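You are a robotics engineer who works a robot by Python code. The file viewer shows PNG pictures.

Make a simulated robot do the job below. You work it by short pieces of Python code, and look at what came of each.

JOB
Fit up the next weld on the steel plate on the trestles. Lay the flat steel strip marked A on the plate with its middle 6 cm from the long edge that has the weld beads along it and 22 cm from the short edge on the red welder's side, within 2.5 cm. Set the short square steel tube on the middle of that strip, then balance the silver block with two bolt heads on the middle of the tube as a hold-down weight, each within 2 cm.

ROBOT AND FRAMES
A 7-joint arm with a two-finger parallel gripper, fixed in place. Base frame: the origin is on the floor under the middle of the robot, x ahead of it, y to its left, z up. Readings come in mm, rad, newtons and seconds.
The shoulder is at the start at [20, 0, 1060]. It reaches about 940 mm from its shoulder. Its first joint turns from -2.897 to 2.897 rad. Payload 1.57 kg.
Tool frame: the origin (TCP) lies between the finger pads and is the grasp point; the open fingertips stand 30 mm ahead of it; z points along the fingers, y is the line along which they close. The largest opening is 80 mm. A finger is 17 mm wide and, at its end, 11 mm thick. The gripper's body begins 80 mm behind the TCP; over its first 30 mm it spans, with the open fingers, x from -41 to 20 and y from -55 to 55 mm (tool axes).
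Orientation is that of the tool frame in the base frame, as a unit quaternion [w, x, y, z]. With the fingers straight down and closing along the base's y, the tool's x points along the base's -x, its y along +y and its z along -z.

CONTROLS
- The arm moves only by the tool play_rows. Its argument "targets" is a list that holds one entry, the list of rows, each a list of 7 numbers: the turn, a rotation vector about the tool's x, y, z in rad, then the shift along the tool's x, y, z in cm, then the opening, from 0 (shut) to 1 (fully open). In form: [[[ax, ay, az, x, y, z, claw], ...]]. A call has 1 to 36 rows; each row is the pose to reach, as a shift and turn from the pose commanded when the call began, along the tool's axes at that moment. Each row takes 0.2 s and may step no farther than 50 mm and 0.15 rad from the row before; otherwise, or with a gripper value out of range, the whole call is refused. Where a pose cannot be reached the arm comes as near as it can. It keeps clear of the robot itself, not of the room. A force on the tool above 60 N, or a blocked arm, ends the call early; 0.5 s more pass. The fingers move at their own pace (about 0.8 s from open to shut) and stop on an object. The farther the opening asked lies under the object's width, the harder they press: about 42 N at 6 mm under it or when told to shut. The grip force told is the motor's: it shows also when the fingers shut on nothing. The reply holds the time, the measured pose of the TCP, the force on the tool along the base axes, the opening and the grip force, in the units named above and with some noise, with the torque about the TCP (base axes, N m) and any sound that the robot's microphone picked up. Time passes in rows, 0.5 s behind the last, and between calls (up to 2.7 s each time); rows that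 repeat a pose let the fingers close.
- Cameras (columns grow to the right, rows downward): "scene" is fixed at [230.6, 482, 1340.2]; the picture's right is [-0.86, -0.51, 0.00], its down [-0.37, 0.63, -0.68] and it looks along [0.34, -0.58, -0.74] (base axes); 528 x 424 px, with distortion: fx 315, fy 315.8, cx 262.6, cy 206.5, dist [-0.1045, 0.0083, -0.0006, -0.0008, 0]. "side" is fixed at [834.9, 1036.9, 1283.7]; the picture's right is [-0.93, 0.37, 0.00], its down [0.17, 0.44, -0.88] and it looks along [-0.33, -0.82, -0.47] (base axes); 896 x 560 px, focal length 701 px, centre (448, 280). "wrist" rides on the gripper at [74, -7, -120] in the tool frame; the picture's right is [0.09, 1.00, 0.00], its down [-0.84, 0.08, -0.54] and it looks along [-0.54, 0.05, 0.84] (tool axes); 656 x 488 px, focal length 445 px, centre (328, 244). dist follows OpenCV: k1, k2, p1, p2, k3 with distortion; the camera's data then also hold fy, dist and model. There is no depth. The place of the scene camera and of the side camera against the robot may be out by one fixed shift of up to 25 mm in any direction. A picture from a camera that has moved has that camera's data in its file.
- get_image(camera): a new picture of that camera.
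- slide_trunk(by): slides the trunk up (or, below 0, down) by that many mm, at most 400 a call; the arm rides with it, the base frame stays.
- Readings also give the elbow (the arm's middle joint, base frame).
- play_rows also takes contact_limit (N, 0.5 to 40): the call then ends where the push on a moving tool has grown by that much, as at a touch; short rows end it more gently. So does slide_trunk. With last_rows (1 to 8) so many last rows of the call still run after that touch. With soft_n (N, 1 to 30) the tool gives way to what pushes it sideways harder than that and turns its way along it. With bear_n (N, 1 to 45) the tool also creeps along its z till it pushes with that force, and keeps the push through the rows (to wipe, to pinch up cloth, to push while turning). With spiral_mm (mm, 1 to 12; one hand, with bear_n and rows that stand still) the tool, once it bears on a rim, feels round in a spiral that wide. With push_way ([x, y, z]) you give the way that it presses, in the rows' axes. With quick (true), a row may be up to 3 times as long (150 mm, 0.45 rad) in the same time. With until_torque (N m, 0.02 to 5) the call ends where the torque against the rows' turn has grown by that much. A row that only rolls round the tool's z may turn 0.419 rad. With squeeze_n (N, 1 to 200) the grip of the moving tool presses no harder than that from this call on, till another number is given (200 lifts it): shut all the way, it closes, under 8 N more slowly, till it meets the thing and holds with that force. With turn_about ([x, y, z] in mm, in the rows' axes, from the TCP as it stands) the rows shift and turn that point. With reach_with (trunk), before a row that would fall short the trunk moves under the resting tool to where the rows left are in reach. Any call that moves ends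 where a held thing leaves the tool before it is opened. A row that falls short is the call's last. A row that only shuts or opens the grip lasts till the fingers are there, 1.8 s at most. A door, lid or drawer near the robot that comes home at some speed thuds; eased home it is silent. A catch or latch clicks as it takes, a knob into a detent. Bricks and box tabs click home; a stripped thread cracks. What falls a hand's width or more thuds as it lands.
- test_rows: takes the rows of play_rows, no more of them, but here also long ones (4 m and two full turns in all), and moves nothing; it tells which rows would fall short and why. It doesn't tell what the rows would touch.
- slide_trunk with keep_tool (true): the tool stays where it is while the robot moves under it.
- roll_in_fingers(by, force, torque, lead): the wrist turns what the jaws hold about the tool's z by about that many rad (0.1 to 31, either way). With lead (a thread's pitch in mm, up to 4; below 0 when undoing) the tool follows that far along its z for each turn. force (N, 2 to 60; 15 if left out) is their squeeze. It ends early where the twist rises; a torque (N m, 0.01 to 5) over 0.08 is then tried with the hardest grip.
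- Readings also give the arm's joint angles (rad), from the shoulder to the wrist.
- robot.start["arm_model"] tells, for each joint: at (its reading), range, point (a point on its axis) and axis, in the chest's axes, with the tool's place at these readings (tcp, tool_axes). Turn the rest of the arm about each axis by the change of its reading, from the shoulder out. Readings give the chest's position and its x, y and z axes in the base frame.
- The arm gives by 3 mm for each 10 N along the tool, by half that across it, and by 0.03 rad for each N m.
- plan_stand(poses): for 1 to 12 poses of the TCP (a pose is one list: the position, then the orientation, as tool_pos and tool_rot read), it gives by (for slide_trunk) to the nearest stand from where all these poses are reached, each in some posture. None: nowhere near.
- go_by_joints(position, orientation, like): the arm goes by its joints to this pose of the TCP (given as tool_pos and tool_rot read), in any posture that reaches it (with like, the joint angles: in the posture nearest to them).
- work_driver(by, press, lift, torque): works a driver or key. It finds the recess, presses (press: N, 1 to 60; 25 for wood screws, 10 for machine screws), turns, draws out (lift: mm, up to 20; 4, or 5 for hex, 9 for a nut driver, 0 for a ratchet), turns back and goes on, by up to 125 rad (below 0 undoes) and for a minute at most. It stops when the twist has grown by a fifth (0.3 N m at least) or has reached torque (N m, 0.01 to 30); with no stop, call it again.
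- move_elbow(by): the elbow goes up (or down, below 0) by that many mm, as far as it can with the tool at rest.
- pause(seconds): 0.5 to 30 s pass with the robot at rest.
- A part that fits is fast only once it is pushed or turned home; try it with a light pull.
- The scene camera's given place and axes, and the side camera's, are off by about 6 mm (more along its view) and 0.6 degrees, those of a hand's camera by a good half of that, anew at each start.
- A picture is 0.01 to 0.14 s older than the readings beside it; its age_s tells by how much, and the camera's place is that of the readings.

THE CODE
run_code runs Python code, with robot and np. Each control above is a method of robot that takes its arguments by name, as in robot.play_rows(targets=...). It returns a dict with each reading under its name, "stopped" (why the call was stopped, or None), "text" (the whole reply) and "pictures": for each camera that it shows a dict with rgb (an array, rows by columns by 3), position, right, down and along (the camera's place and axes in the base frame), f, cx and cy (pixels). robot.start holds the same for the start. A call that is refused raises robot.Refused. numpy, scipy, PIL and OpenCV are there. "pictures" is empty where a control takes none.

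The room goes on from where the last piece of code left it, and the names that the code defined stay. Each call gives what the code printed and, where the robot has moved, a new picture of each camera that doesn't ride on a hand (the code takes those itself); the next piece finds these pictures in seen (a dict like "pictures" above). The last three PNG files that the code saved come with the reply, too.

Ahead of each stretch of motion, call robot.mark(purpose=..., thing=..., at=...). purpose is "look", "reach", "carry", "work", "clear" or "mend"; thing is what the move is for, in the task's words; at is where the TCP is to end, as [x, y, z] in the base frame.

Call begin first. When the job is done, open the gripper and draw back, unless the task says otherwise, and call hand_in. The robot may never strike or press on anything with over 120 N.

Request:
begin()

```text
The code runs in /workdir/runs/start0.
t: 0.0
tool_pos: [443.1, 218.2, 1127.2]
tool_rot: [0.0, 0.0, 1.0, 0.0]
ft_force: [-0.7, -0.3, 0.3]
wrist_torque: [-0.02, -0.03, 0.03]
grip_width: 80.2
finger_force: 0.2
joint angles: [-0.326, 0.265, 0.185, 1.543, -0.049, 1.337, 0.517]
elbow: [142.0, 49.0, 1398.1]
trunk travel left (down, up): [-75.0, 40.0]
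chest position: [-0.7, -0.6, 1059.6]
chest axes: [[1.0, 0.0, 0.0], [0.0, 1.0, 0.0], [0.0, 0.0, 1.0]]
at 0 s; pictures: scene, side
```

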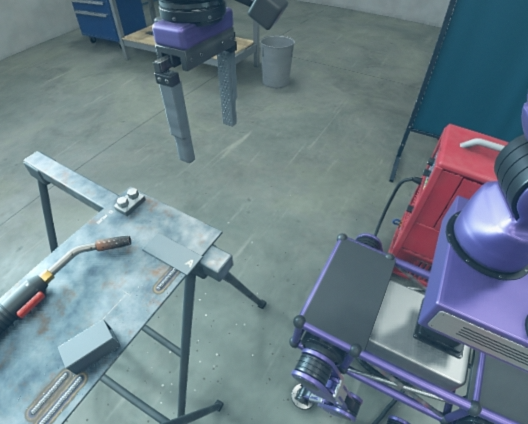

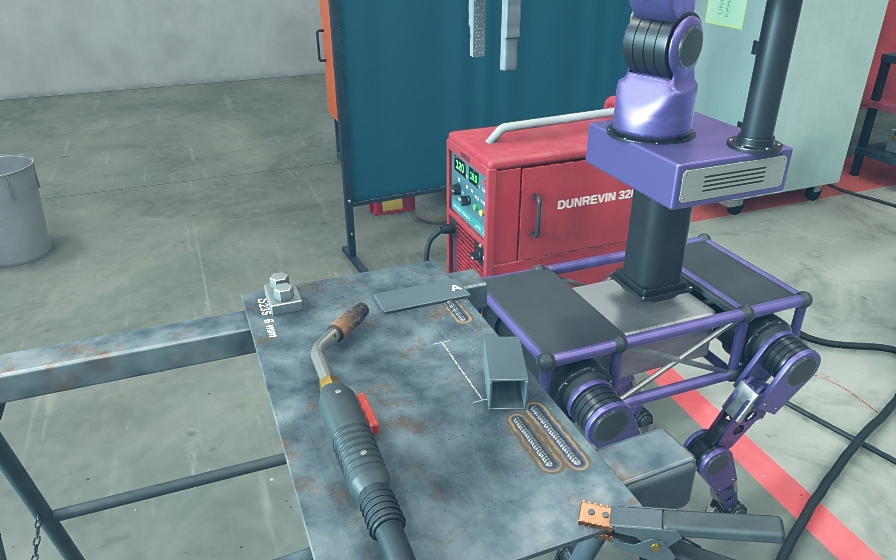

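```python
import cv2, json
from PIL import Image
print(robot.start.keys())
for k,v in robot.start.items():
    if k not in('pictures',): print(k, v)
P={}
for c in ['scene','side','wrist']:
    r=robot.get_image(camera=c)
    p=r['pictures'][c]; P[c]=p
    print(c,{k:v for k,v in p.items() if k!='rgb'})
def save(name,img,crop=None,s=1):
    if crop: 
        x0,y0,x1,y1=crop; img=img[y0:y1,x0:x1]
    img=cv2.resize(img,None,fx=s,fy=s,interpolation=cv2.INTER_CUBIC)
    Image.fromarray(img).save(name)
save('wrist.png',P['wrist']['rgb'],None,1.5)
save('scene.png',P['scene']['rgb'],(0,130,280,424),4)
save('side.png',P['side']['rgb'],(220,240,700,560),3)
```

```text
dict_keys(['stopped', 'text', 't', 'tool_pos', 'tool_rot', 'ft_force', 'wrist_torque', 'grip_width', 'finger_force', 'joint angles', 'elbow', 'trunk travel left (down, up)', 'chest position', 'chest axes', 'pictures', 'arm_model'])
stopped None
text t: 0.0
tool_pos: [443.1, 218.2, 1127.2]
tool_rot: [0.0, 0.0, 1.0, 0.0]
ft_force: [-0.7, -0.3, 0.3]
wrist_torque: [-0.02, -0.03, 0.03]
grip_width: 80.2
finger_force: 0.2
joint angles: [-0.326, 0.265, 0.185, 1.543, -0.049, 1.337, 0.517]
elbow: [142.0, 49.0, 1398.1]
trunk travel left (down, up): [-75.0, 40.0]
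chest position: [-0.7, -0.6, 1059.6]
chest axes: [[1.0, 0.0, 0.0], [0.0, 1.0, 0.0], [0.0, 0.0, 1.0]]
t 0.0
tool_pos [443.1, 218.2, 1127.2]
tool_rot [0.0, 0.0, 1.0, 0.0]
ft_force [-0.7, -0.3, 0.3]
wrist_torque [-0.02, -0.03, 0.03]
grip_width 80.2
finger_force 0.2
joint angles [-0.326, 0.265, 0.185, 1.543, -0.049, 1.337, 0.517]
elbow [142.0, 49.0, 1398.1]
trunk travel left (down, up) [-75.0, 40.0]
chest position [-0.7, -0.6, 1059.6]
chest axes [[1.0, 0.0, 0.0], [0.0, 1.0, 0.0], [0.0, 0.0, 1.0]]
arm_model {'at': [-0.32673, 0.26512, 0.18518, 1.54322, -0.04957, 1.33779, 0.51714], 'range': [[-2.86234, 2.86234], [-1.46608, 2.05949], [-2.56563, 2.56563], [0.03491, 2.56563], [-2.86234, 2.86234], [-2.00713, 2.00713], [-3.00197, 3.00197]], 'point': [[20.0, 0.0, -150.0], [20.0, 0.0, 0.0], [46.8, 9.1, 104.2], [139.6, 47.5, 338.1], [242.4, 104.0, 347.3], [443.7, 218.4, 292.3], [443.7, 218.4, 222.3]], 'axis': [[0.0, 0.0, -1.0], [-0.321, 0.9471, 0.0], [0.2482, 0.0841, 0.965], [-0.4838, 0.8738, 0.0483], [0.8458, 0.481, -0.2308], [-0.4944, 0.8692, 0.0], [0.0001, 0.0, -1.0]], 'slides': [False, False, False, False, False, False, False], 'tcp': [443.7, 218.4, 67.3], 'tool_axes': [[-1.0, 0.0, -0.0001], [0.0, 1.0, 0.0], [0.0001, 0.0, -1.0]]}
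scene {'position': array([ 230.6,  482. , 1340.2]), 'right': array([-0.8617, -0.5074,  0.    ]), 'down': array([-0.3734,  0.6341, -0.6771]), 'along': array([ 0.3436, -0.5835, -0.7359]), 'f': 315.0, 'cx': 262.6, 'cy': 206.5, 'fy': 315.8, 'dist': array([-0.1045,  0.0083, -0.0006, -0.0008,  0.    ]), 'model': 'radial', 'age_s': 0.103}
side {'position': array([ 834.9, 1036.9, 1283.7]), 'right': array([-0.9289,  0.3704,  0.    ]), 'down': array([ 0.1746,  0.4378, -0.882 ]), 'along': array([-0.3267, -0.8192, -0.4713]), 'f': 700.7, 'cx': 448.0, 'cy': 280.0, 'age_s': 0.093}
wrist {'position': array([ 371.1,  210.8, 1248. ]), 'right': array([-0.092 ,  0.9958, -0.    ]), 'down': array([0.8374, 0.0773, 0.5412]), 'along': array([ 0.539 ,  0.0497, -0.8409]), 'f': 445.4, 'cx': 328.0, 'cy': 244.0, 'age_s': 0.092}
at 0 s; pictures: wrist.png, scene.png, side.png
```

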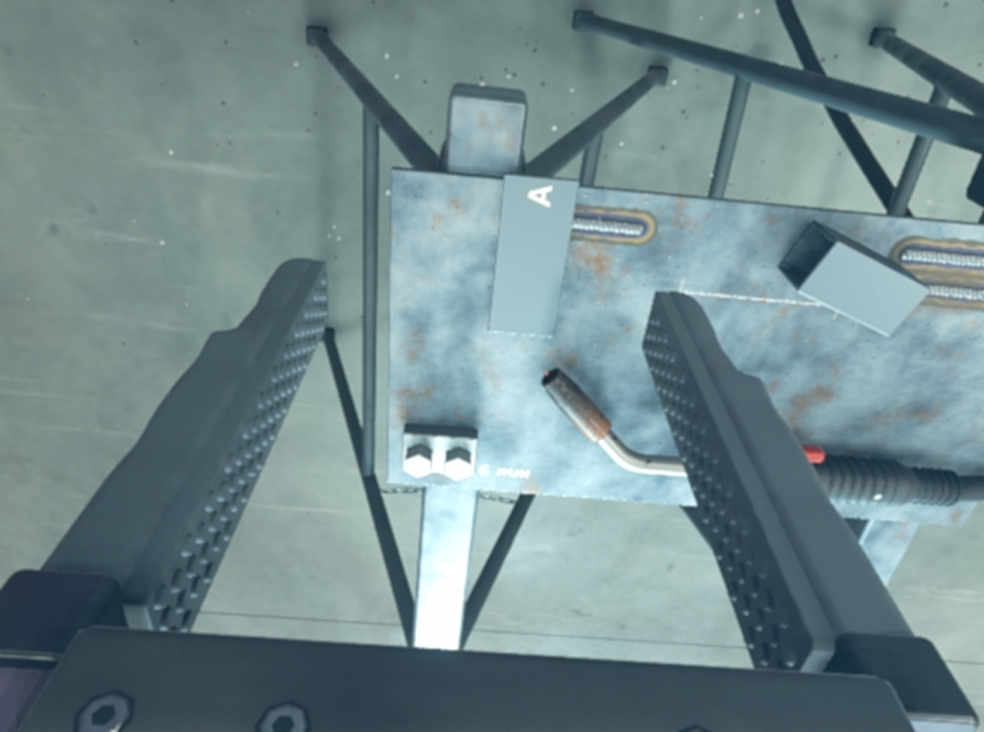

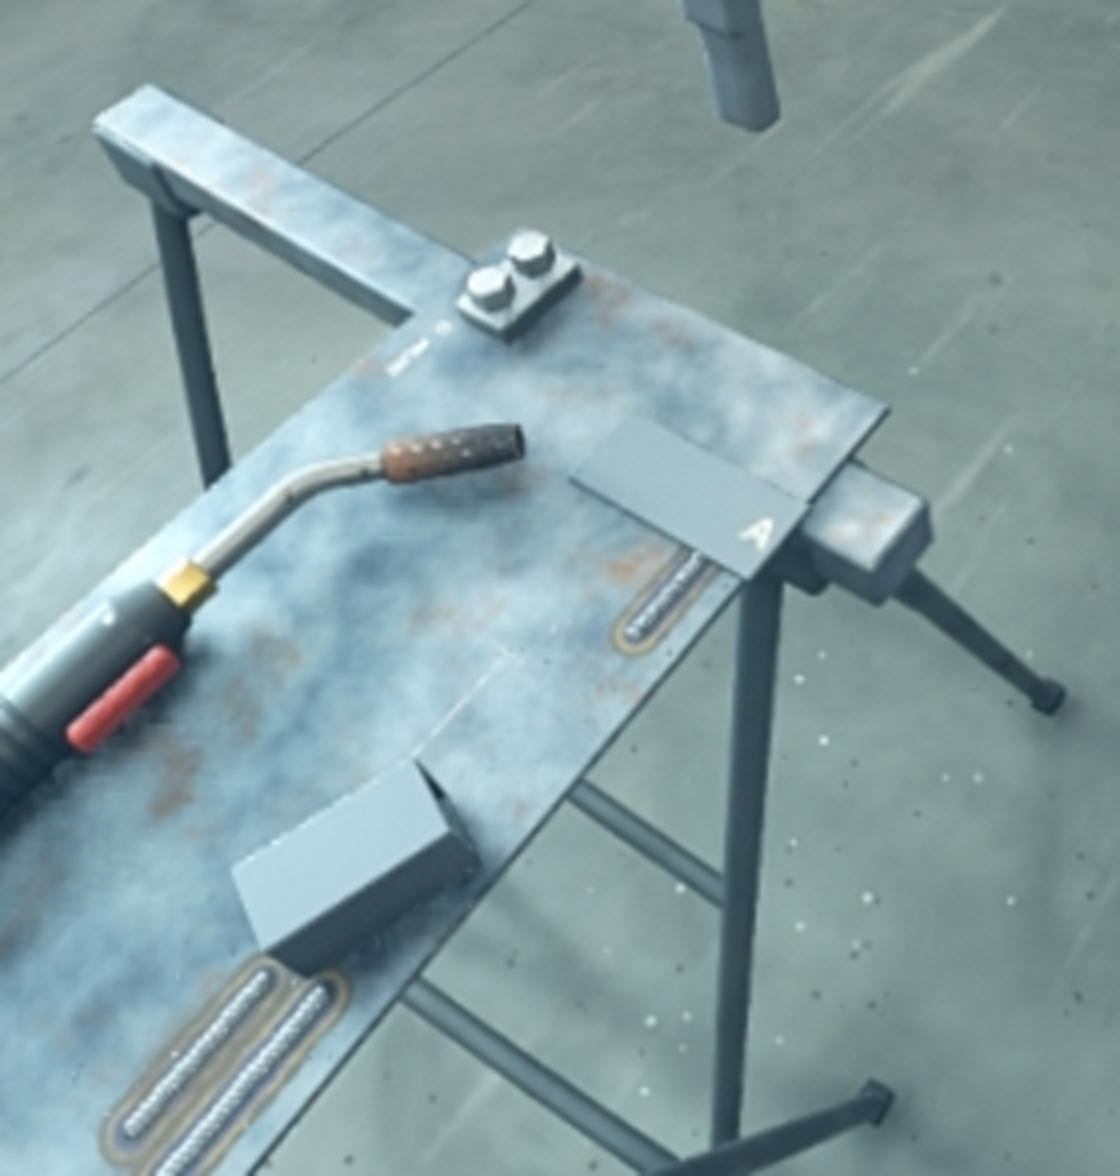

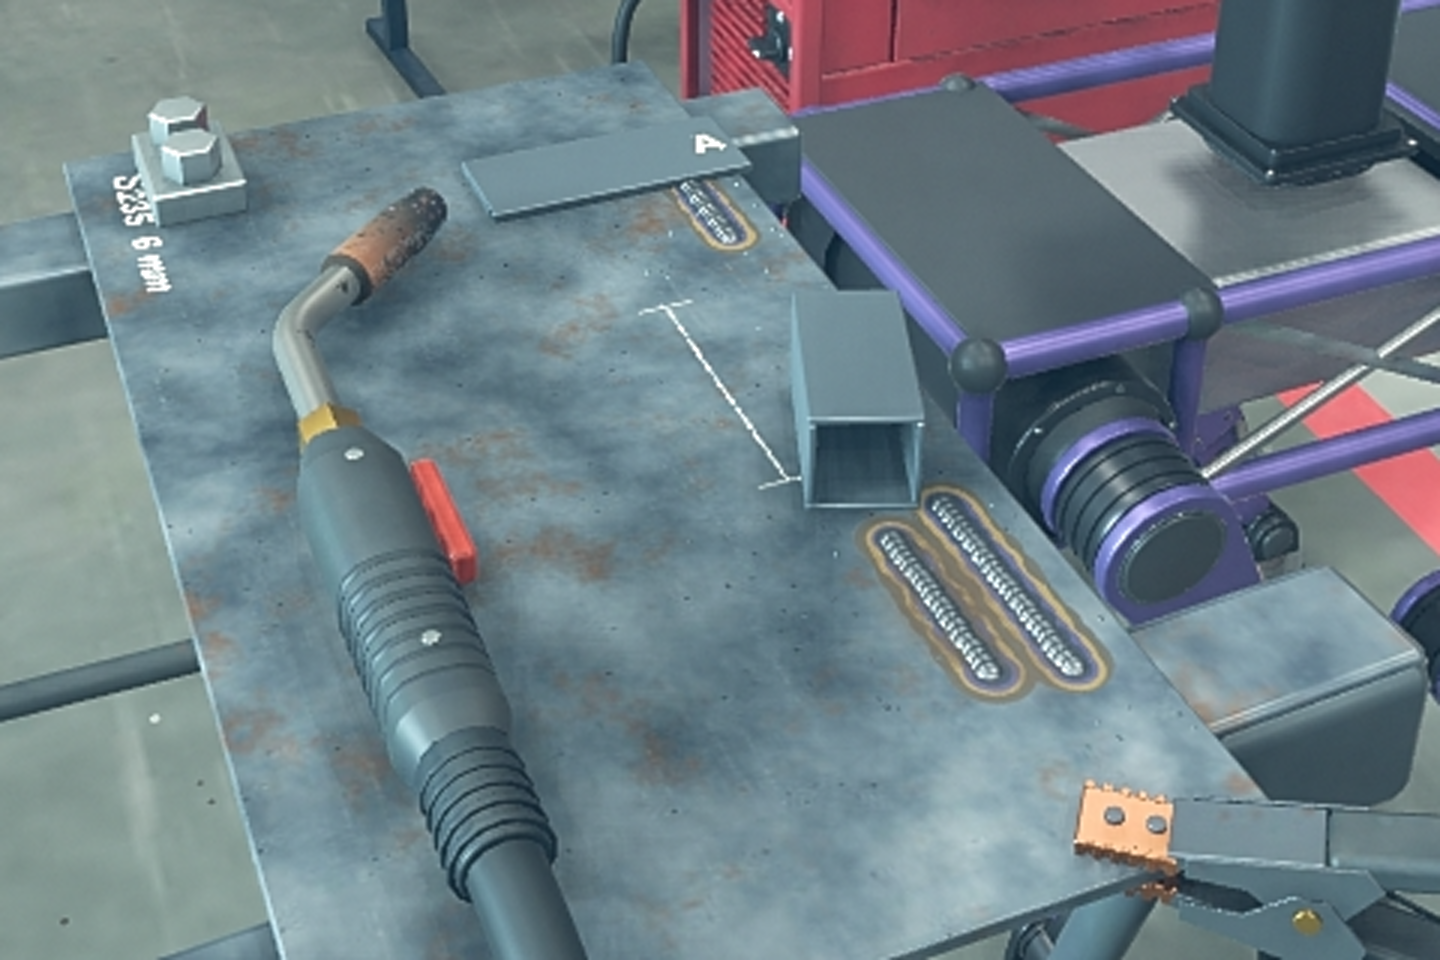

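```python
def ray(p,uv):
    u,v=uv
    if 'dist' in p and p.get('dist') is not None:
        K=np.array([[p['f'],0,p['cx']],[0,p.get('fy',p['f']),p['cy']],[0,0,1]])
        x,y=cv2.undistortPointsIter(np.array([[[u,v]]],float),K,np.array(p['dist'],float),None,None,(3,100,1e-9))[0,0]
    else:
        x,y=(u-p['cx'])/p['f'],(v-p['cy'])/p['f']
    d=np.array(p['along'])+x*np.array(p['right'])+y*np.array(p['down'])
    return np.array(p['position'],float),d/np.linalg.norm(d)
def proj(p,X):
    X=np.atleast_2d(X)-np.array(p['position'])
    z=X@p['along']; x=X@p['right']/z; y=X@p['down']/z
    if 'dist' in p and p.get('dist') is not None:
        k1,k2,p1,p2,k3=p['dist']; r2=x*x+y*y; s=1+k1*r2+k2*r2**2+k3*r2**3
        x,y=x*s+2*p1*x*y+p2*(r2+2*x*x), y*s+p1*(r2+2*y*y)+2*p2*x*y
    return np.stack([p['f']*x+p['cx'],p.get('fy',p['f'])*y+p['cy']],1)
def onz(p,uv,z):
    o,d=ray(p,uv); return o+d*(z-o[2])/d[2]
def tri(obs):
    A=np.zeros((3,3));b=np.zeros(3)
    for p,uv in obs:
        o,d=ray(p,uv); M=np.eye(3)-np.outer(d,d);A+=M;b+=M@o
    X=np.linalg.solve(A,b)
    return X,[np.round(proj(p,X)[0]-uv,1) for p,uv in obs]
def zoom(name,img,crop,s,grid=10,enh=True):
    x0,y0,x1,y1=crop
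    c=img[y0:y1,x0:x1]
    c=cv2.resize(c,None,fx=s,fy=s,interpolation=cv2.INTER_CUBIC)
    if enh:
        lo,hi=np.percentile(c,0.5),np.percentile(c,99.5)
        c=np.clip((c.astype(float)-lo)/(hi-lo)*255,0,255).astype(np.uint8)
    c=np.ascontiguousarray(c)
    for x in range((x0//grid+1)*grid,x1,grid):
        X=int((x-x0+0.5)*s); cv2.line(c,(X,0),(X,8),(255,255,0),1); cv2.putText(c,str(x),(X-12,20),0,0.35,(255,255,0),1)
    for y in range((y0//grid+1)*grid,y1,grid):
        Y=int((y-y0+0.5)*s); cv2.line(c,(0,Y),(8,Y),(255,255,0),1); cv2.putText(c,str(y),(10,Y+4),0,0.35,(255,255,0),1)
    Image.fromarray(c).save(name)
P0=dict(P)
zoom('a.png',P['wrist']['rgb'],(250,100,450,340),5)
zoom('b.png',P['side']['rgb'],(230,250,490,350),5)
zoom('c.png',P['scene']['rgb'],(90,175,240,305),8)
```

```text
at 0 s; pictures: a.png, b.png, c.png
```

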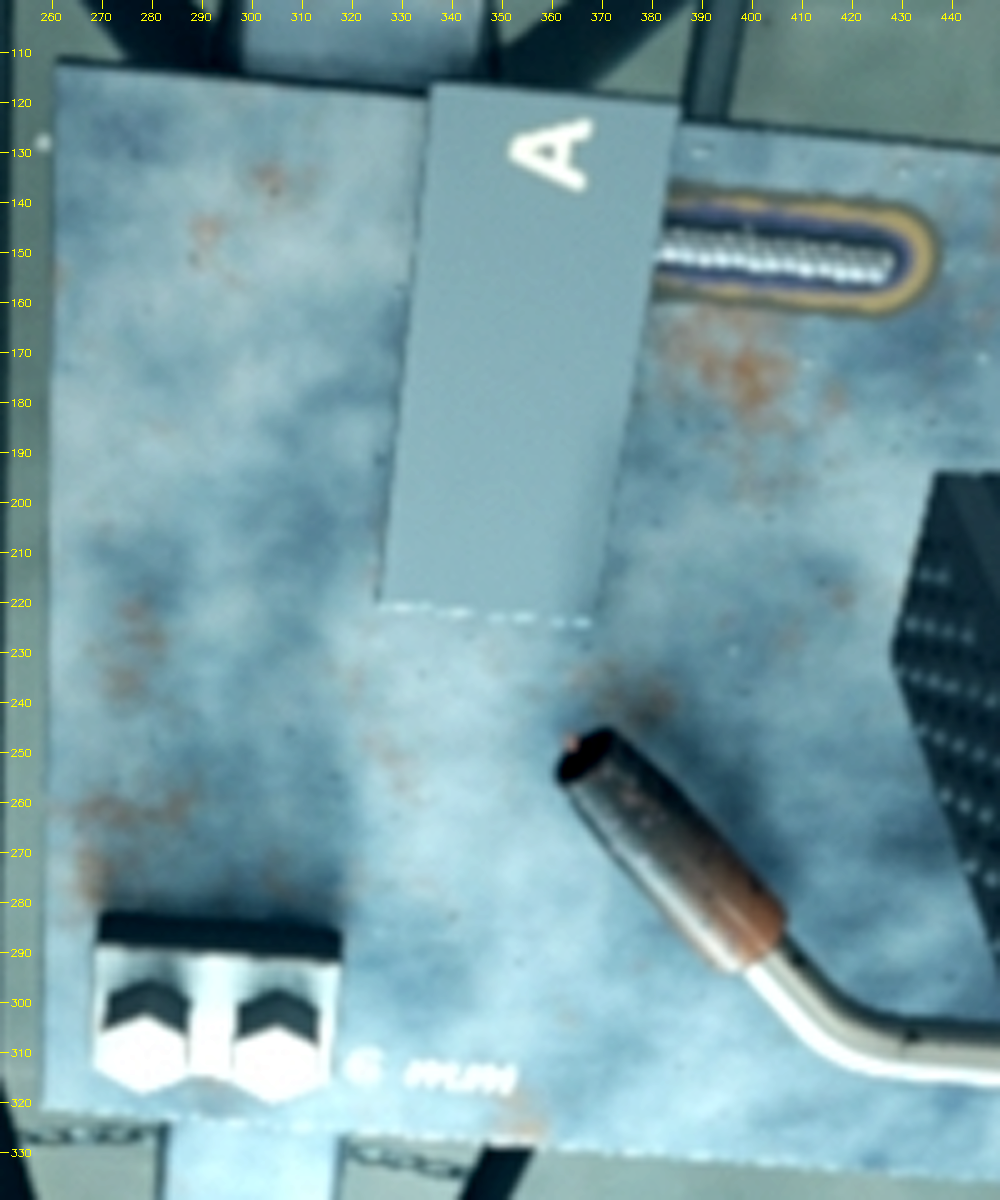

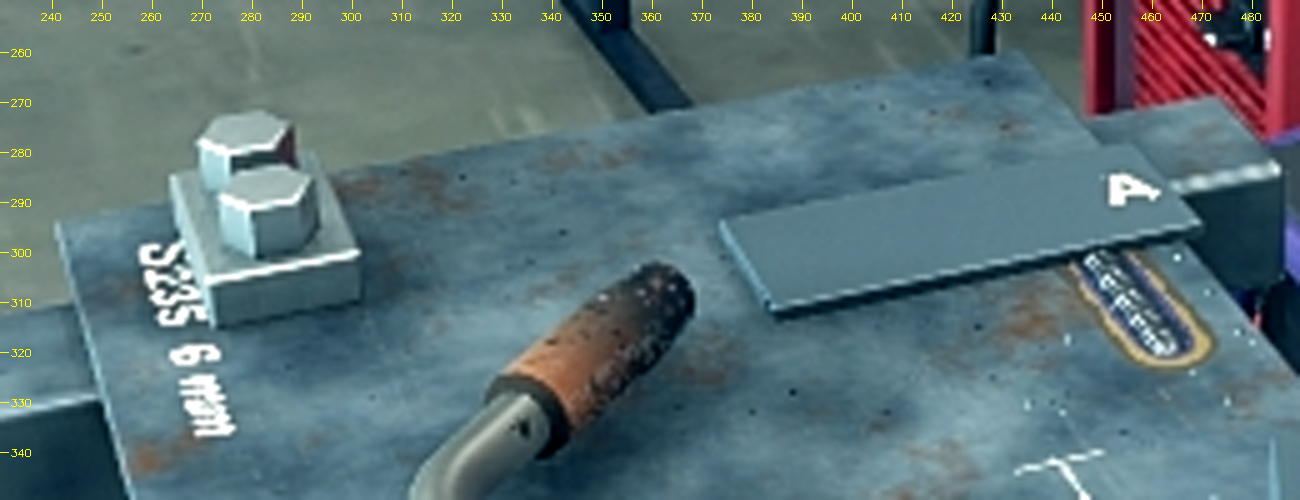

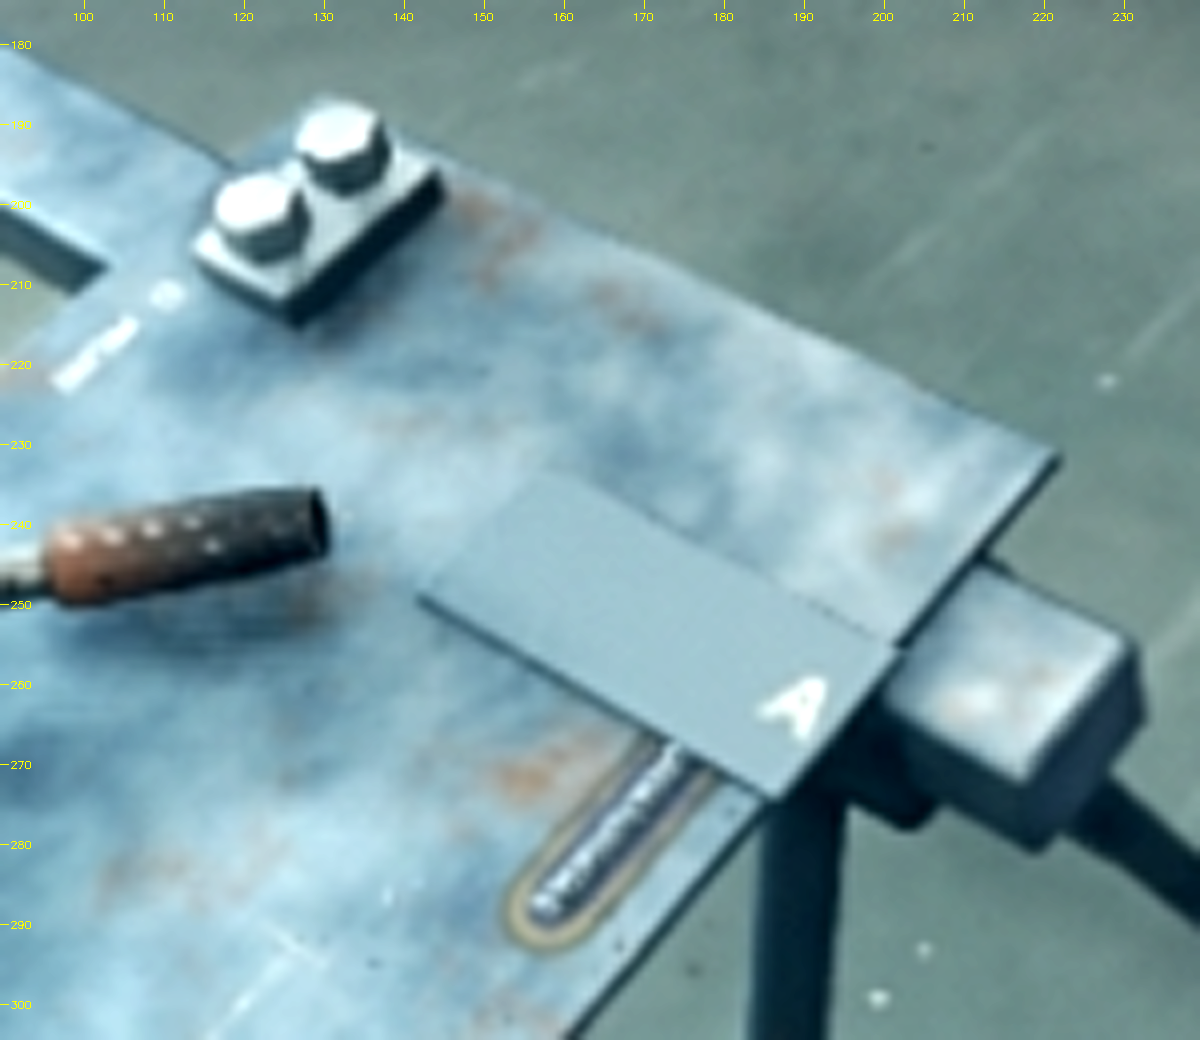

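```python
zoom('a.png',P['wrist']['rgb'],(430,120,656,260),5)
zoom('b.png',P['side']['rgb'],(420,320,620,490),6)
zoom('c.png',P['scene']['rgb'],(15,275,165,424),8)
```

```text
at 0 s; pictures: a.png, b.png, c.png
```

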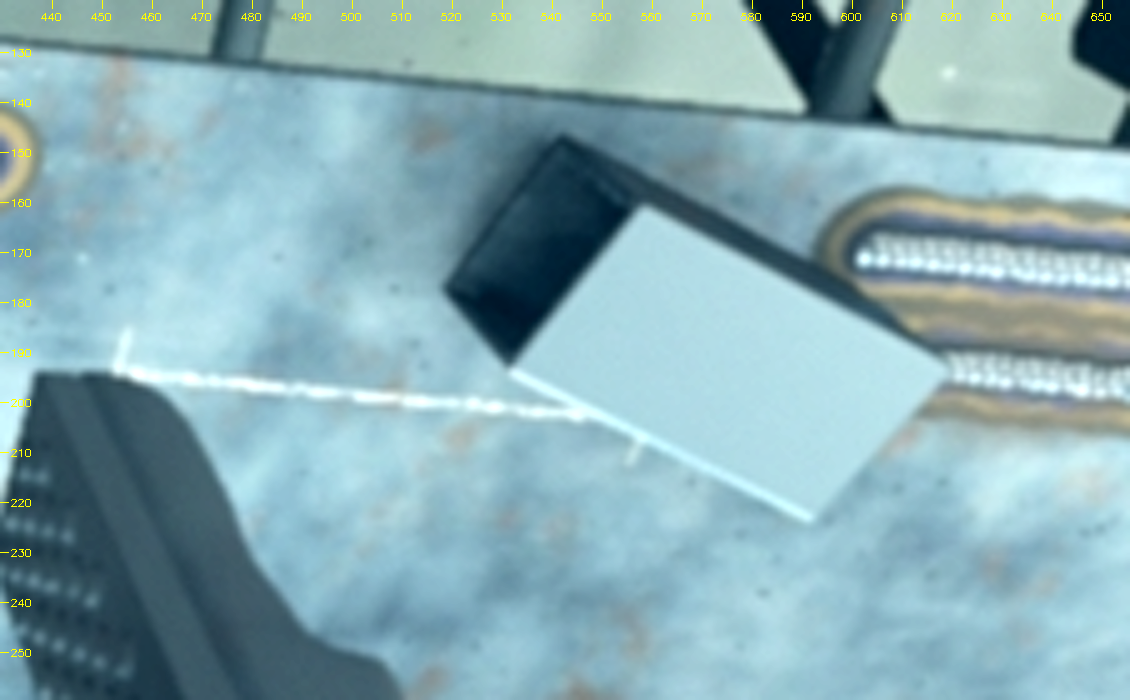

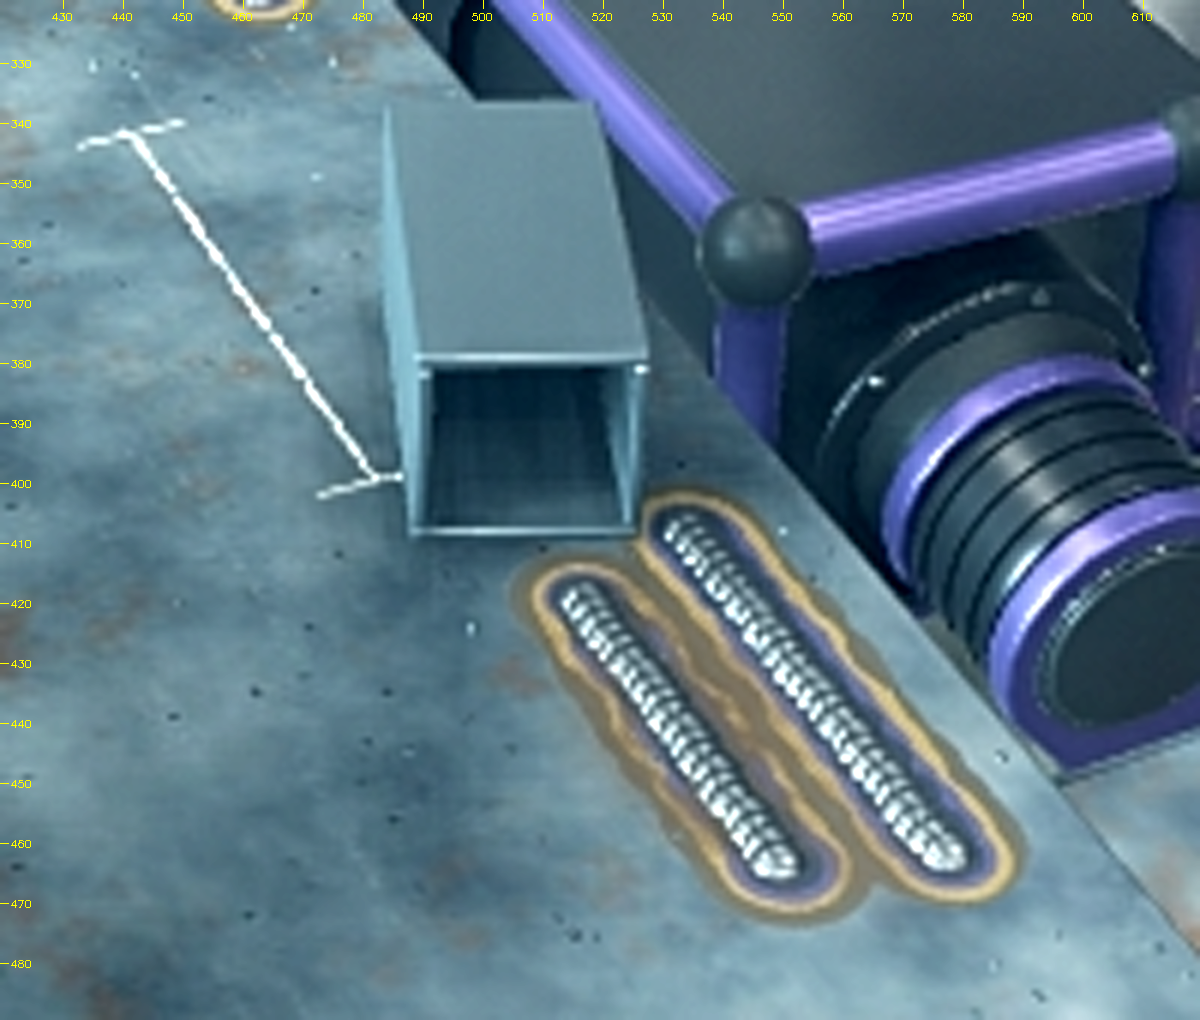

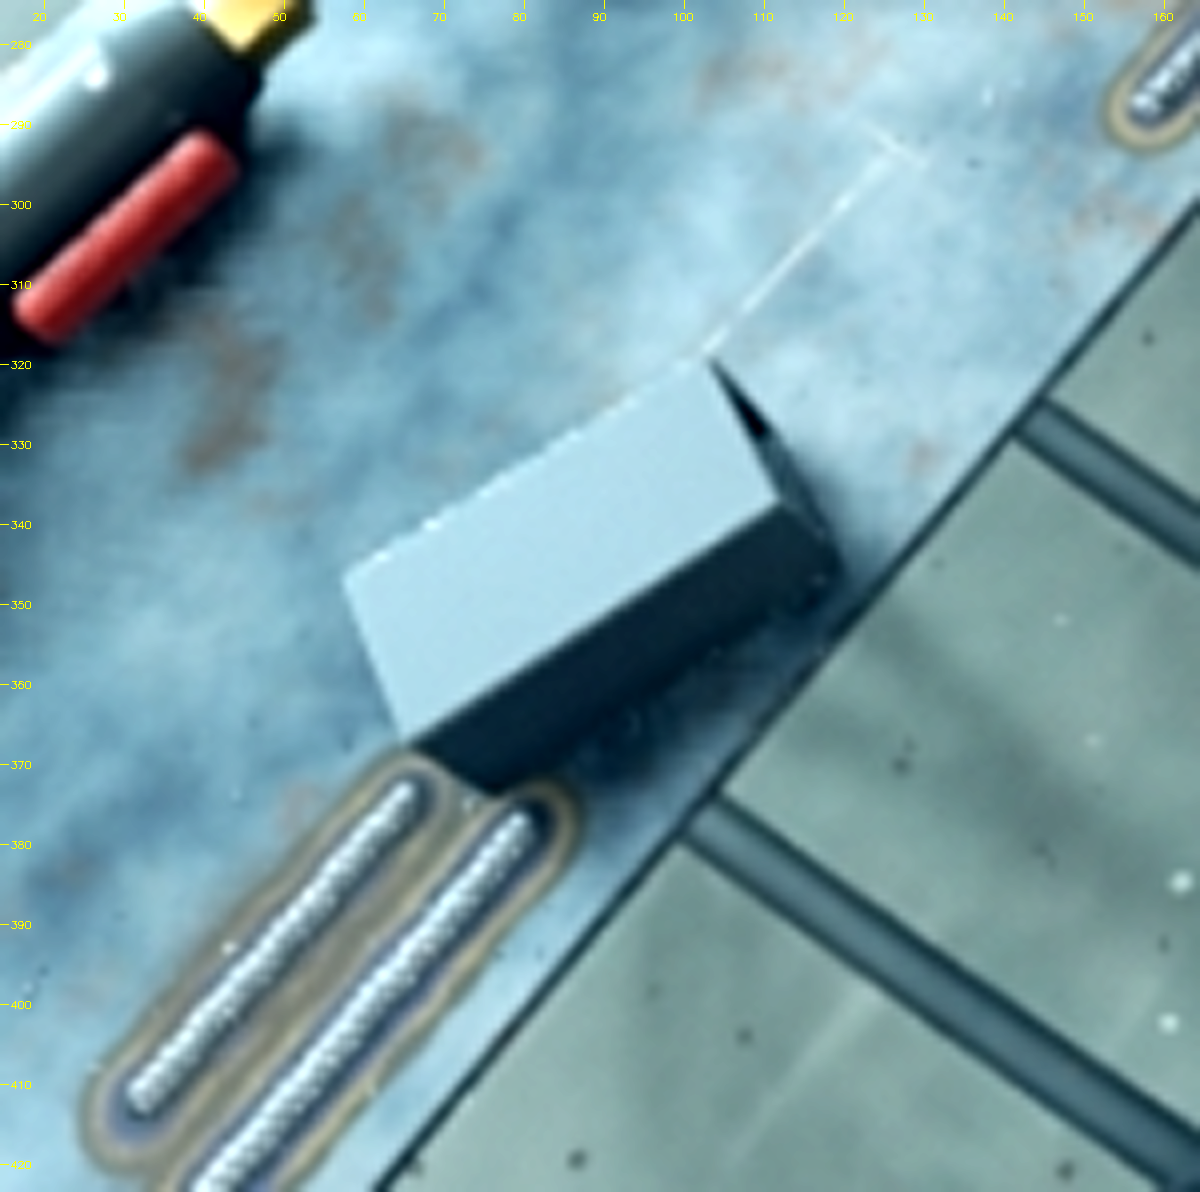

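```python
from scipy.optimize import least_squares
from scipy.spatial.transform import Rotation as R
obs={
'pn':{'wrist':(260.9,112.7),'side':(433.5,260.1),'scene':(221.6,231)},
'pf':{'wrist':(257.9,321.1),'side':(240.7,293.9)},
's1':{'wrist':(335.7,116.3),'side':(455.5,278.7),'scene':(202.6,256)},
's2':{'wrist':(385.9,120.3),'side':(469.9,294.1),'scene':(186,274.3)},
's3':{'wrist':(368.5,224.3),'side':(383.9,310.5),'scene':(141.6,248.8)},
's4':{'wrist':(325.5,220.7),'side':(373.9,293.5),'scene':(157.6,232.3)},
't1':{'wrist':(557.9,160.5),'side':(518.2,336.3),'scene':(111.9,336.9)},
't2':{'wrist':(619.5,193.5),'side':(527.5,378.8),'scene':(65.5,368)},
't3':{'wrist':(591.7,223.9),'side':(488.8,378.8),'scene':(57.3,347)},
't4':{'wrist':(531.3,194.1),'side':(483.8,336.5),'scene':(103.3,319.1)},
'b1':{'wrist':(542.1,146.5),'scene':(119.9,345.8)},
'b2':{'side':(525.5,409),'scene':(75.8,374.1)},
'ch':{'wrist':(453.5,194.1),'side':(441.3,341.5),'scene':(126.5,293.1)},
'h1':{'wrist':(278.1,310.5),'side':(278.9,275.7),'scene':(131.8,190.8)},
'h2':{'wrist':(304.5,312.5),'side':(282.9,286.9),'scene':(121.8,199.9)},
'k1':{'wrist':(317.5,291),'side':(301.7,300),'scene':(125.7,211.7)},
'k1b':{'wrist':(317.5,285),'side':(301.7,309),'scene':(126.5,215.3)},
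'bd1':{'wrist':(427.5,153),'side':(463,318.7),'scene':(157.2,287.5)},
}
for k,o in obs.items():
    X,e=tri([(P0[c],uv) for c,uv in o.items()]); print(k,X.round(1),e)
def adj(p,d):
    q=dict(p); Rm=R.from_rotvec(d[3:6]).as_matrix()
    q['position']=np.array(p['position'])+d[:3]
    for a in('right','down','along'): q[a]=Rm@np.array(p[a])
    return q
cams=['wrist','side','scene']
sig={'wrist':[3.5]*3+[0.005]*3,'side':[15]*3+[0.01]*3,'scene':[15]*3+[0.01]*3}
keys=list(obs)
def res(x):
    C={c:adj(P0[c],x[6*i:6*i+6]) for i,c in enumerate(cams)}
    X=dict(zip(keys,x[18:].reshape(-1,3)))
    r=[x[6*i:6*i+6]/sig[c] for i,c in enumerate(cams)]
    for k in keys:
        for c,uv in obs[k].items(): r.append((proj(C[c],X[k])[0]-uv)/0.6)
    for grp in (['pn','pf','ch','b1','b2','k1b'],['s1','s2','s3','s4'],['t1','t2','t3','t4'],['h1','h2']):
        z=np.array([X[k][2] for k in grp]); r.append((z-z.mean())/0.7)
    return np.concatenate(r)
x0=np.concatenate([np.zeros(18)]+[tri([(P0[c],uv) for c,uv in obs[k].items()])[0] for k in keys])
s=least_squares(res,x0,x_scale='jac')
print(s.cost,s.x[:18].reshape(3,6).round(4))
X=dict(zip(keys,s.x[18:].reshape(-1,3)))
cov=np.linalg.inv(s.jac.T@s.jac); sd=np.sqrt(np.diag(cov))[18:].reshape(-1,3)
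for k,d in zip(keys,sd): print(k,X[k].round(1),d.round(1))
D={c:s.x[6*i:6*i+6] for i,c in enumerate(cams)}
for a,b in [('s1','s2'),('s2','s3'),('s3','s4'),('s4','s1'),('t1','t2'),('t2','t3'),('t3','t4'),('t4','t1'),('pn','pf'),('h1','h2')]:
    v=X[b]-X[a]; print(a,b,np.linalg.norm(v).round(1),np.degrees(np.arctan2(v[1],v[0])).round(1))
```

```text
pn [509.2 163.4 816.5] [array([5.8, 6.8]), array([0.4, 1.6]), array([ 4. , -1.5])]
pf [785.4 153.9 810.8] [array([-1.7,  3.1]), array([2.6, 2.1])]
s1 [504.  236.  819.7] [array([5.6, 5.7]), array([0.2, 1.9]), array([ 4.1, -1.8])]
s2 [503.8 285.6 820.8] [array([6. , 6.5]), array([-0.1,  1.9]), array([ 4.9, -1.6])]
s3 [622.6 285.4 819.2] [array([5.1, 5.7]), array([1.2, 3.3]), array([ 4.4, -2.2])]
s4 [622.3 237.1 819.8] [array([5.3, 5.9]), array([0.7, 2.8]), array([ 4.4, -1.8])]
t1 [515.7 448.8 853.5] [array([6.5, 5.3]), array([-0.3,  2.5]), array([ 5.3, -1.8])]
t2 [542.6 523.3 852.5] [array([7.1, 3.7]), array([-0.4,  2.9]), array([ 5. , -2.4])]
t3 [579.4 509.7 853. ] [array([6.4, 4.4]), array([0.2, 3.1]), array([ 5.1, -2.2])]
t4 [551.6 435.5 853.3] [array([6.3, 4.4]), array([0.1, 2.9]), array([ 4.7, -2.3])]
b1 [523.1 454.  798.4] [array([1.2, 5.8]), array([3.5, 1.2])]
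b2 [545.  529.2 821.8] [array([0.7, 0.4]), array([-0. , -0.5])]
ch [578.1 372.7 814.8] [array([5.4, 5.2]), array([0.6, 2.8]), array([ 4.7, -2.1])]
h1 [737.9 190.4 845.4] [array([4.9, 6.4]), array([1.1, 3.6]), array([ 4.4, -1.5])]
h2 [738.2 222.  844.4] [array([4.8, 5.9]), array([1.2, 3.8]), array([ 4.2, -1.8])]
k1 [717.9 235.5 828.1] [array([4.4, 6.5]), array([1.4, 3.5]), array([ 4.4, -1.4])]
k1b [719.4 235.8 815.2] [array([4.8, 6.8]), array([1.2, 3.4]), array([ 4.7, -1.4])]
bd1 [534.4 334.3 816.4] [array([5.7, 5.9]), array([-0.2,  2.1]), array([ 5. , -1.5])]
9.389102976120911 [[ 2.55800e-01  3.50400e-01  8.03000e-01 -3.00000e-04 -3.00000e-03
   2.30000e-03]
 [ 2.02700e+00 -6.38400e-01 -1.68405e+01 -4.80000e-03  3.00000e-03
  -7.00000e-04]
 [-6.72600e+00 -5.79630e+00  2.09060e+00  4.00000e-04  5.30000e-03
  -8.70000e-03]]
pn [508.3 156.8 805.7] [4.2 4.3 8.2]
pf [788.6 156.5 805.5] [7.4 4.7 8.2]
s1 [503.4 231.1 810. ] [4.1 3.9 8.1]
s2 [503.1 281.2 810.4] [4.1 3.8 8.1]
s3 [623.2 281.1 810.3] [5.3 3.9 8.1]
s4 [622.7 231.9 810.4] [5.3 4.  8.1]
t1 [516.  447.2 844.5] [4.2 4.7 7.6]
t2 [543.9 522.5 844.2] [4.5 5.6 7.6]
t3 [580.8 508.8 844.6] [4.8 5.4 7.6]
t4 [552.6 433.7 844.6] [4.5 4.6 7.6]
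b1 [516.2 447.9 805.7] [4.3 4.8 8.2]
b2 [544.3 523.  806. ] [4.6 5.5 8.1]
ch [578.6 369.8 805.8] [4.8 4.2 8.1]
h1 [738.7 184.7 836.9] [6.7 4.3 7.7]
h2 [739.  217.  836.6] [6.7 4.2 7.7]
k1 [718.6 230.6 819.6] [6.4 4.1 8. ]
k1b [720.1 230.5 806.1] [6.5 4.1 8.2]
bd1 [534.2 330.8 806.6] [4.4 4.  8.2]
s1 s2 50.1 90.4
s2 s3 120.1 -0.1
s3 s4 49.1 -90.5
s4 s1 119.3 -179.6
t1 t2 80.3 69.7
t2 t3 39.4 -20.4
t3 t4 80.2 -110.6
t4 t1 39.0 159.7
pn pf 280.3 -0.1
h1 h2 32.3 89.4
at 0 s; pictures: none, as the robot has not moved
```

```python
C0={c:adj(P0[c],D[c]) for c in cams}
for c,uv in [('wrist',(655,149.5)),('wrist',(480,132.5)),('side',(619.5,478)),('side',(498,336)),('scene',(62,423))]:
    print('near edge',c,onz(C0[c],uv,805.7).round(1))
print('welder',tri([(C0['side'],(500,135)),(C0['scene'],(470,140))])[0].round())
print('nozzle',tri([(C0['side'],(364,308)),(C0['scene'],(129,239.5)),(C0['wrist'],(366,250))]))
R_down=R.from_quat([0,1,0,0])
def ori(yaw,tilt=0):
    # yaw about base z (deg); tilt: fingers lean outward (toward the yawed +x) about the closing axis
    return R.from_euler('z',yaw,degrees=True)*R.from_euler('y',-tilt,degrees=True)*R_down
def q_of(r):
    x,y,z,w=r.as_quat(); return [w,x,y,z]
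def r_of(q): return R.from_quat([q[1],q[2],q[3],q[0]])
print(ori(0,20).as_matrix().round(2))
cmd={'p':np.array([443.1,218.2,1127.2]),'r':ori(0),'g':1.0}
def row(p,r,g):
    R0=cmd['r']
    return [*map(float,(R0.inv()*r).as_rotvec()),*map(float,R0.inv().apply(np.array(p,float)-cmd['p'])/10),float(g)]
plan=[([563,256,910],ori(0)),([563,256,836],ori(0)),([568,377,836],ori(0)),([568,377,910],ori(0)),
      ([540,460,920],ori(70,15)),([548,478,842],ori(70,15)),([548,478,880],ori(70,15)),([568,377,880],ori(0,15)),([568,377,846],ori(0,15)),([560,377,930],ori(0,15)),
      ([710,200,910],ori(0,20)),([729,200,840],ori(0,20)),([720,200,930],ori(0,20)),([568,367,930],ori(90,20)),([568,367,884],ori(90,20))]
r=robot.test_rows(targets=[[row(p,o,1) for p,o in plan]])
print(r['text'])
```

```text
near edge wrist [508.2 566.  805.7]
near edge wrist [507.7 379.5 805.7]
near edge side [510.2 644.7 805.7]
near edge side [509.5 383.5 805.7]
near edge scene [507.4 585.7 805.7]
welder [  31. -616.  743.]
nozzle (array([651.14367113, 282.46877416, 821.88647509]), [array([-1. , -0.4]), array([0.7, 0.3]), array([0.9, 0.4])])
[[-0.94  0.    0.34]
 [ 0.    1.    0.  ]
 [-0.34  0.   -0.94]]
every row is in reach
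at 0 s; pictures: scene, side
```

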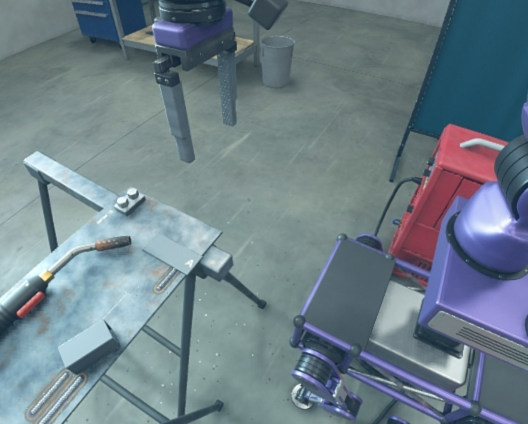

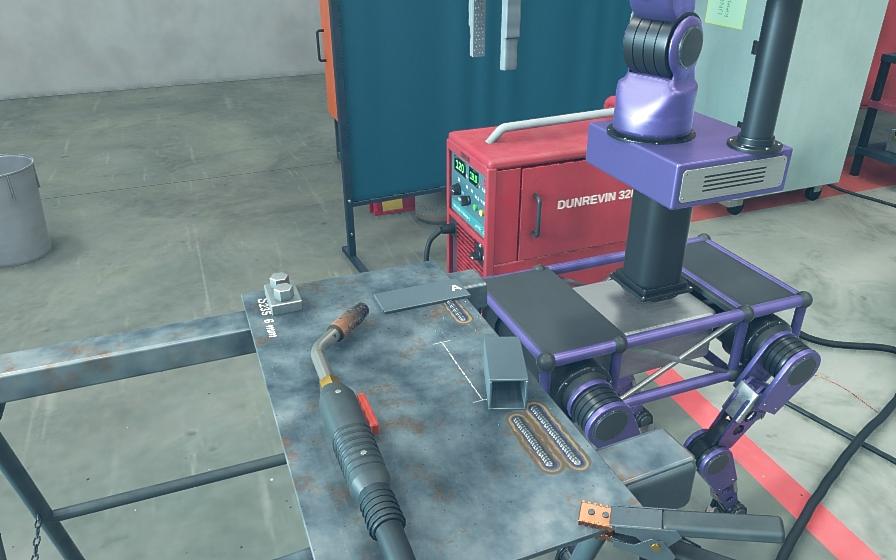

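```python
from scipy.spatial.transform import Slerp
def path(ctrl,r1=None,g1=None,vmax=42,wmax=0.125,rspan=(0,1),gspan=(0,1),nmin=3):
    """Bezier from the commanded pose through control points; eased; turn and opening on the way."""
    pts=np.array([cmd['p']]+[np.array(c,float) for c in ctrl])
    r1=cmd['r'] if r1 is None else r1; g1=cmd['g'] if g1 is None else g1
    t=np.linspace(0,1,400)
    B=np.repeat(pts[None],len(t),0)
    while B.shape[1]>1: B=B[:,:-1]*(1-t[:,None,None])+B[:,1:]*t[:,None,None]
    B=B[:,0]; L=np.r_[0,np.cumsum(np.linalg.norm(np.diff(B,axis=0),axis=1))]; L=L/max(L[-1],1e-9) if L[-1]>0 else t
    sl=Slerp([0,1],R.concatenate([cmd['r'],r1]))
    def span(s,sp):
        u=np.clip((s-sp[0])/(sp[1]-sp[0]),0,1); return u
    for n in range(nmin,37):
        u=np.arange(1,n+1)/n; s=0.5-0.5*np.cos(np.pi*u); s=0.8*s+0.2*u
        ps=np.stack([np.interp(s,L,B[:,i]) for i in range(3)],1)
        rs=sl(span(s,rspan)); gs=cmd['g']+(g1-cmd['g'])*span(s,gspan)
        dp=np.linalg.norm(np.diff(np.vstack([cmd['p'],ps]),axis=0),axis=1).max()
        allr=R.concatenate([cmd['r'],rs]); dr=(allr[:-1].inv()*allr[1:]).magnitude().max()
        if dp<=vmax and dr<=wmax: break
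    return [(ps[i],rs[i],gs[i]) for i in range(n)]
def play(poses,**kw):
    rows=[row(*p) for p in poses]
    r=robot.play_rows(targets=[rows],**kw)
    if r['stopped']:
        cmd['p']=np.array(r['tool_pos'],float); cmd['r']=poses[-1][1]; cmd['g']=poses[-1][2]
    else:
        cmd['p'],cmd['r'],cmd['g']=np.array(poses[-1][0],float),poses[-1][1],poses[-1][2]
    print(len(rows),'rows; stopped:',r['stopped']); print(r['text'])
    return r
def wrist():
    return robot.get_image(camera='wrist')['pictures']['wrist']
robot.mark(purpose='reach',thing='flat steel strip marked A',at=[563,256,837])
r=play(path([[563,256,1020],[563,256,900]],ori(0),0.88))
W1=wrist(); print({k:v for k,v in W1.items() if k!='rgb'})
save('w.png',W1['rgb'],None,2)
```

```text
10 rows; stopped: None
t: 2.5
tool_pos: [565.5, 255.9, 900.7]
tool_rot: [-0.002, 0.0, 1.0, 0.0]
ft_force: [-0.1, 0.1, -0.3]
wrist_torque: [0.01, -0.02, -0.01]
grip_width: 70.9
finger_force: 0.0
joint angles: [-0.356, 0.819, 0.138, 1.316, -0.117, 1.018, 0.513]
elbow: [287.6, 104.8, 1278.6]
joints allow a turn about the tool's z of: [2.967, -4.014]
trunk travel left (down, up): [-75.0, 40.0]
chest position: [-0.6, -0.6, 1059.6]
chest axes: [[1.0, 0.0, -0.0001], [0.0, 1.0, 0.0], [0.0001, 0.0, 1.0]]
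{'position': array([ 492.9,  250.6, 1021.4]), 'right': array([-0.0911,  0.9959,  0.0011]), 'down': array([0.8398, 0.0762, 0.5375]), 'along': array([ 0.5352,  0.0499, -0.8432]), 'f': 445.4, 'cx': 328.0, 'cy': 244.0, 'age_s': 0.118}
at 2 s; pictures: scene, side, w.png
```

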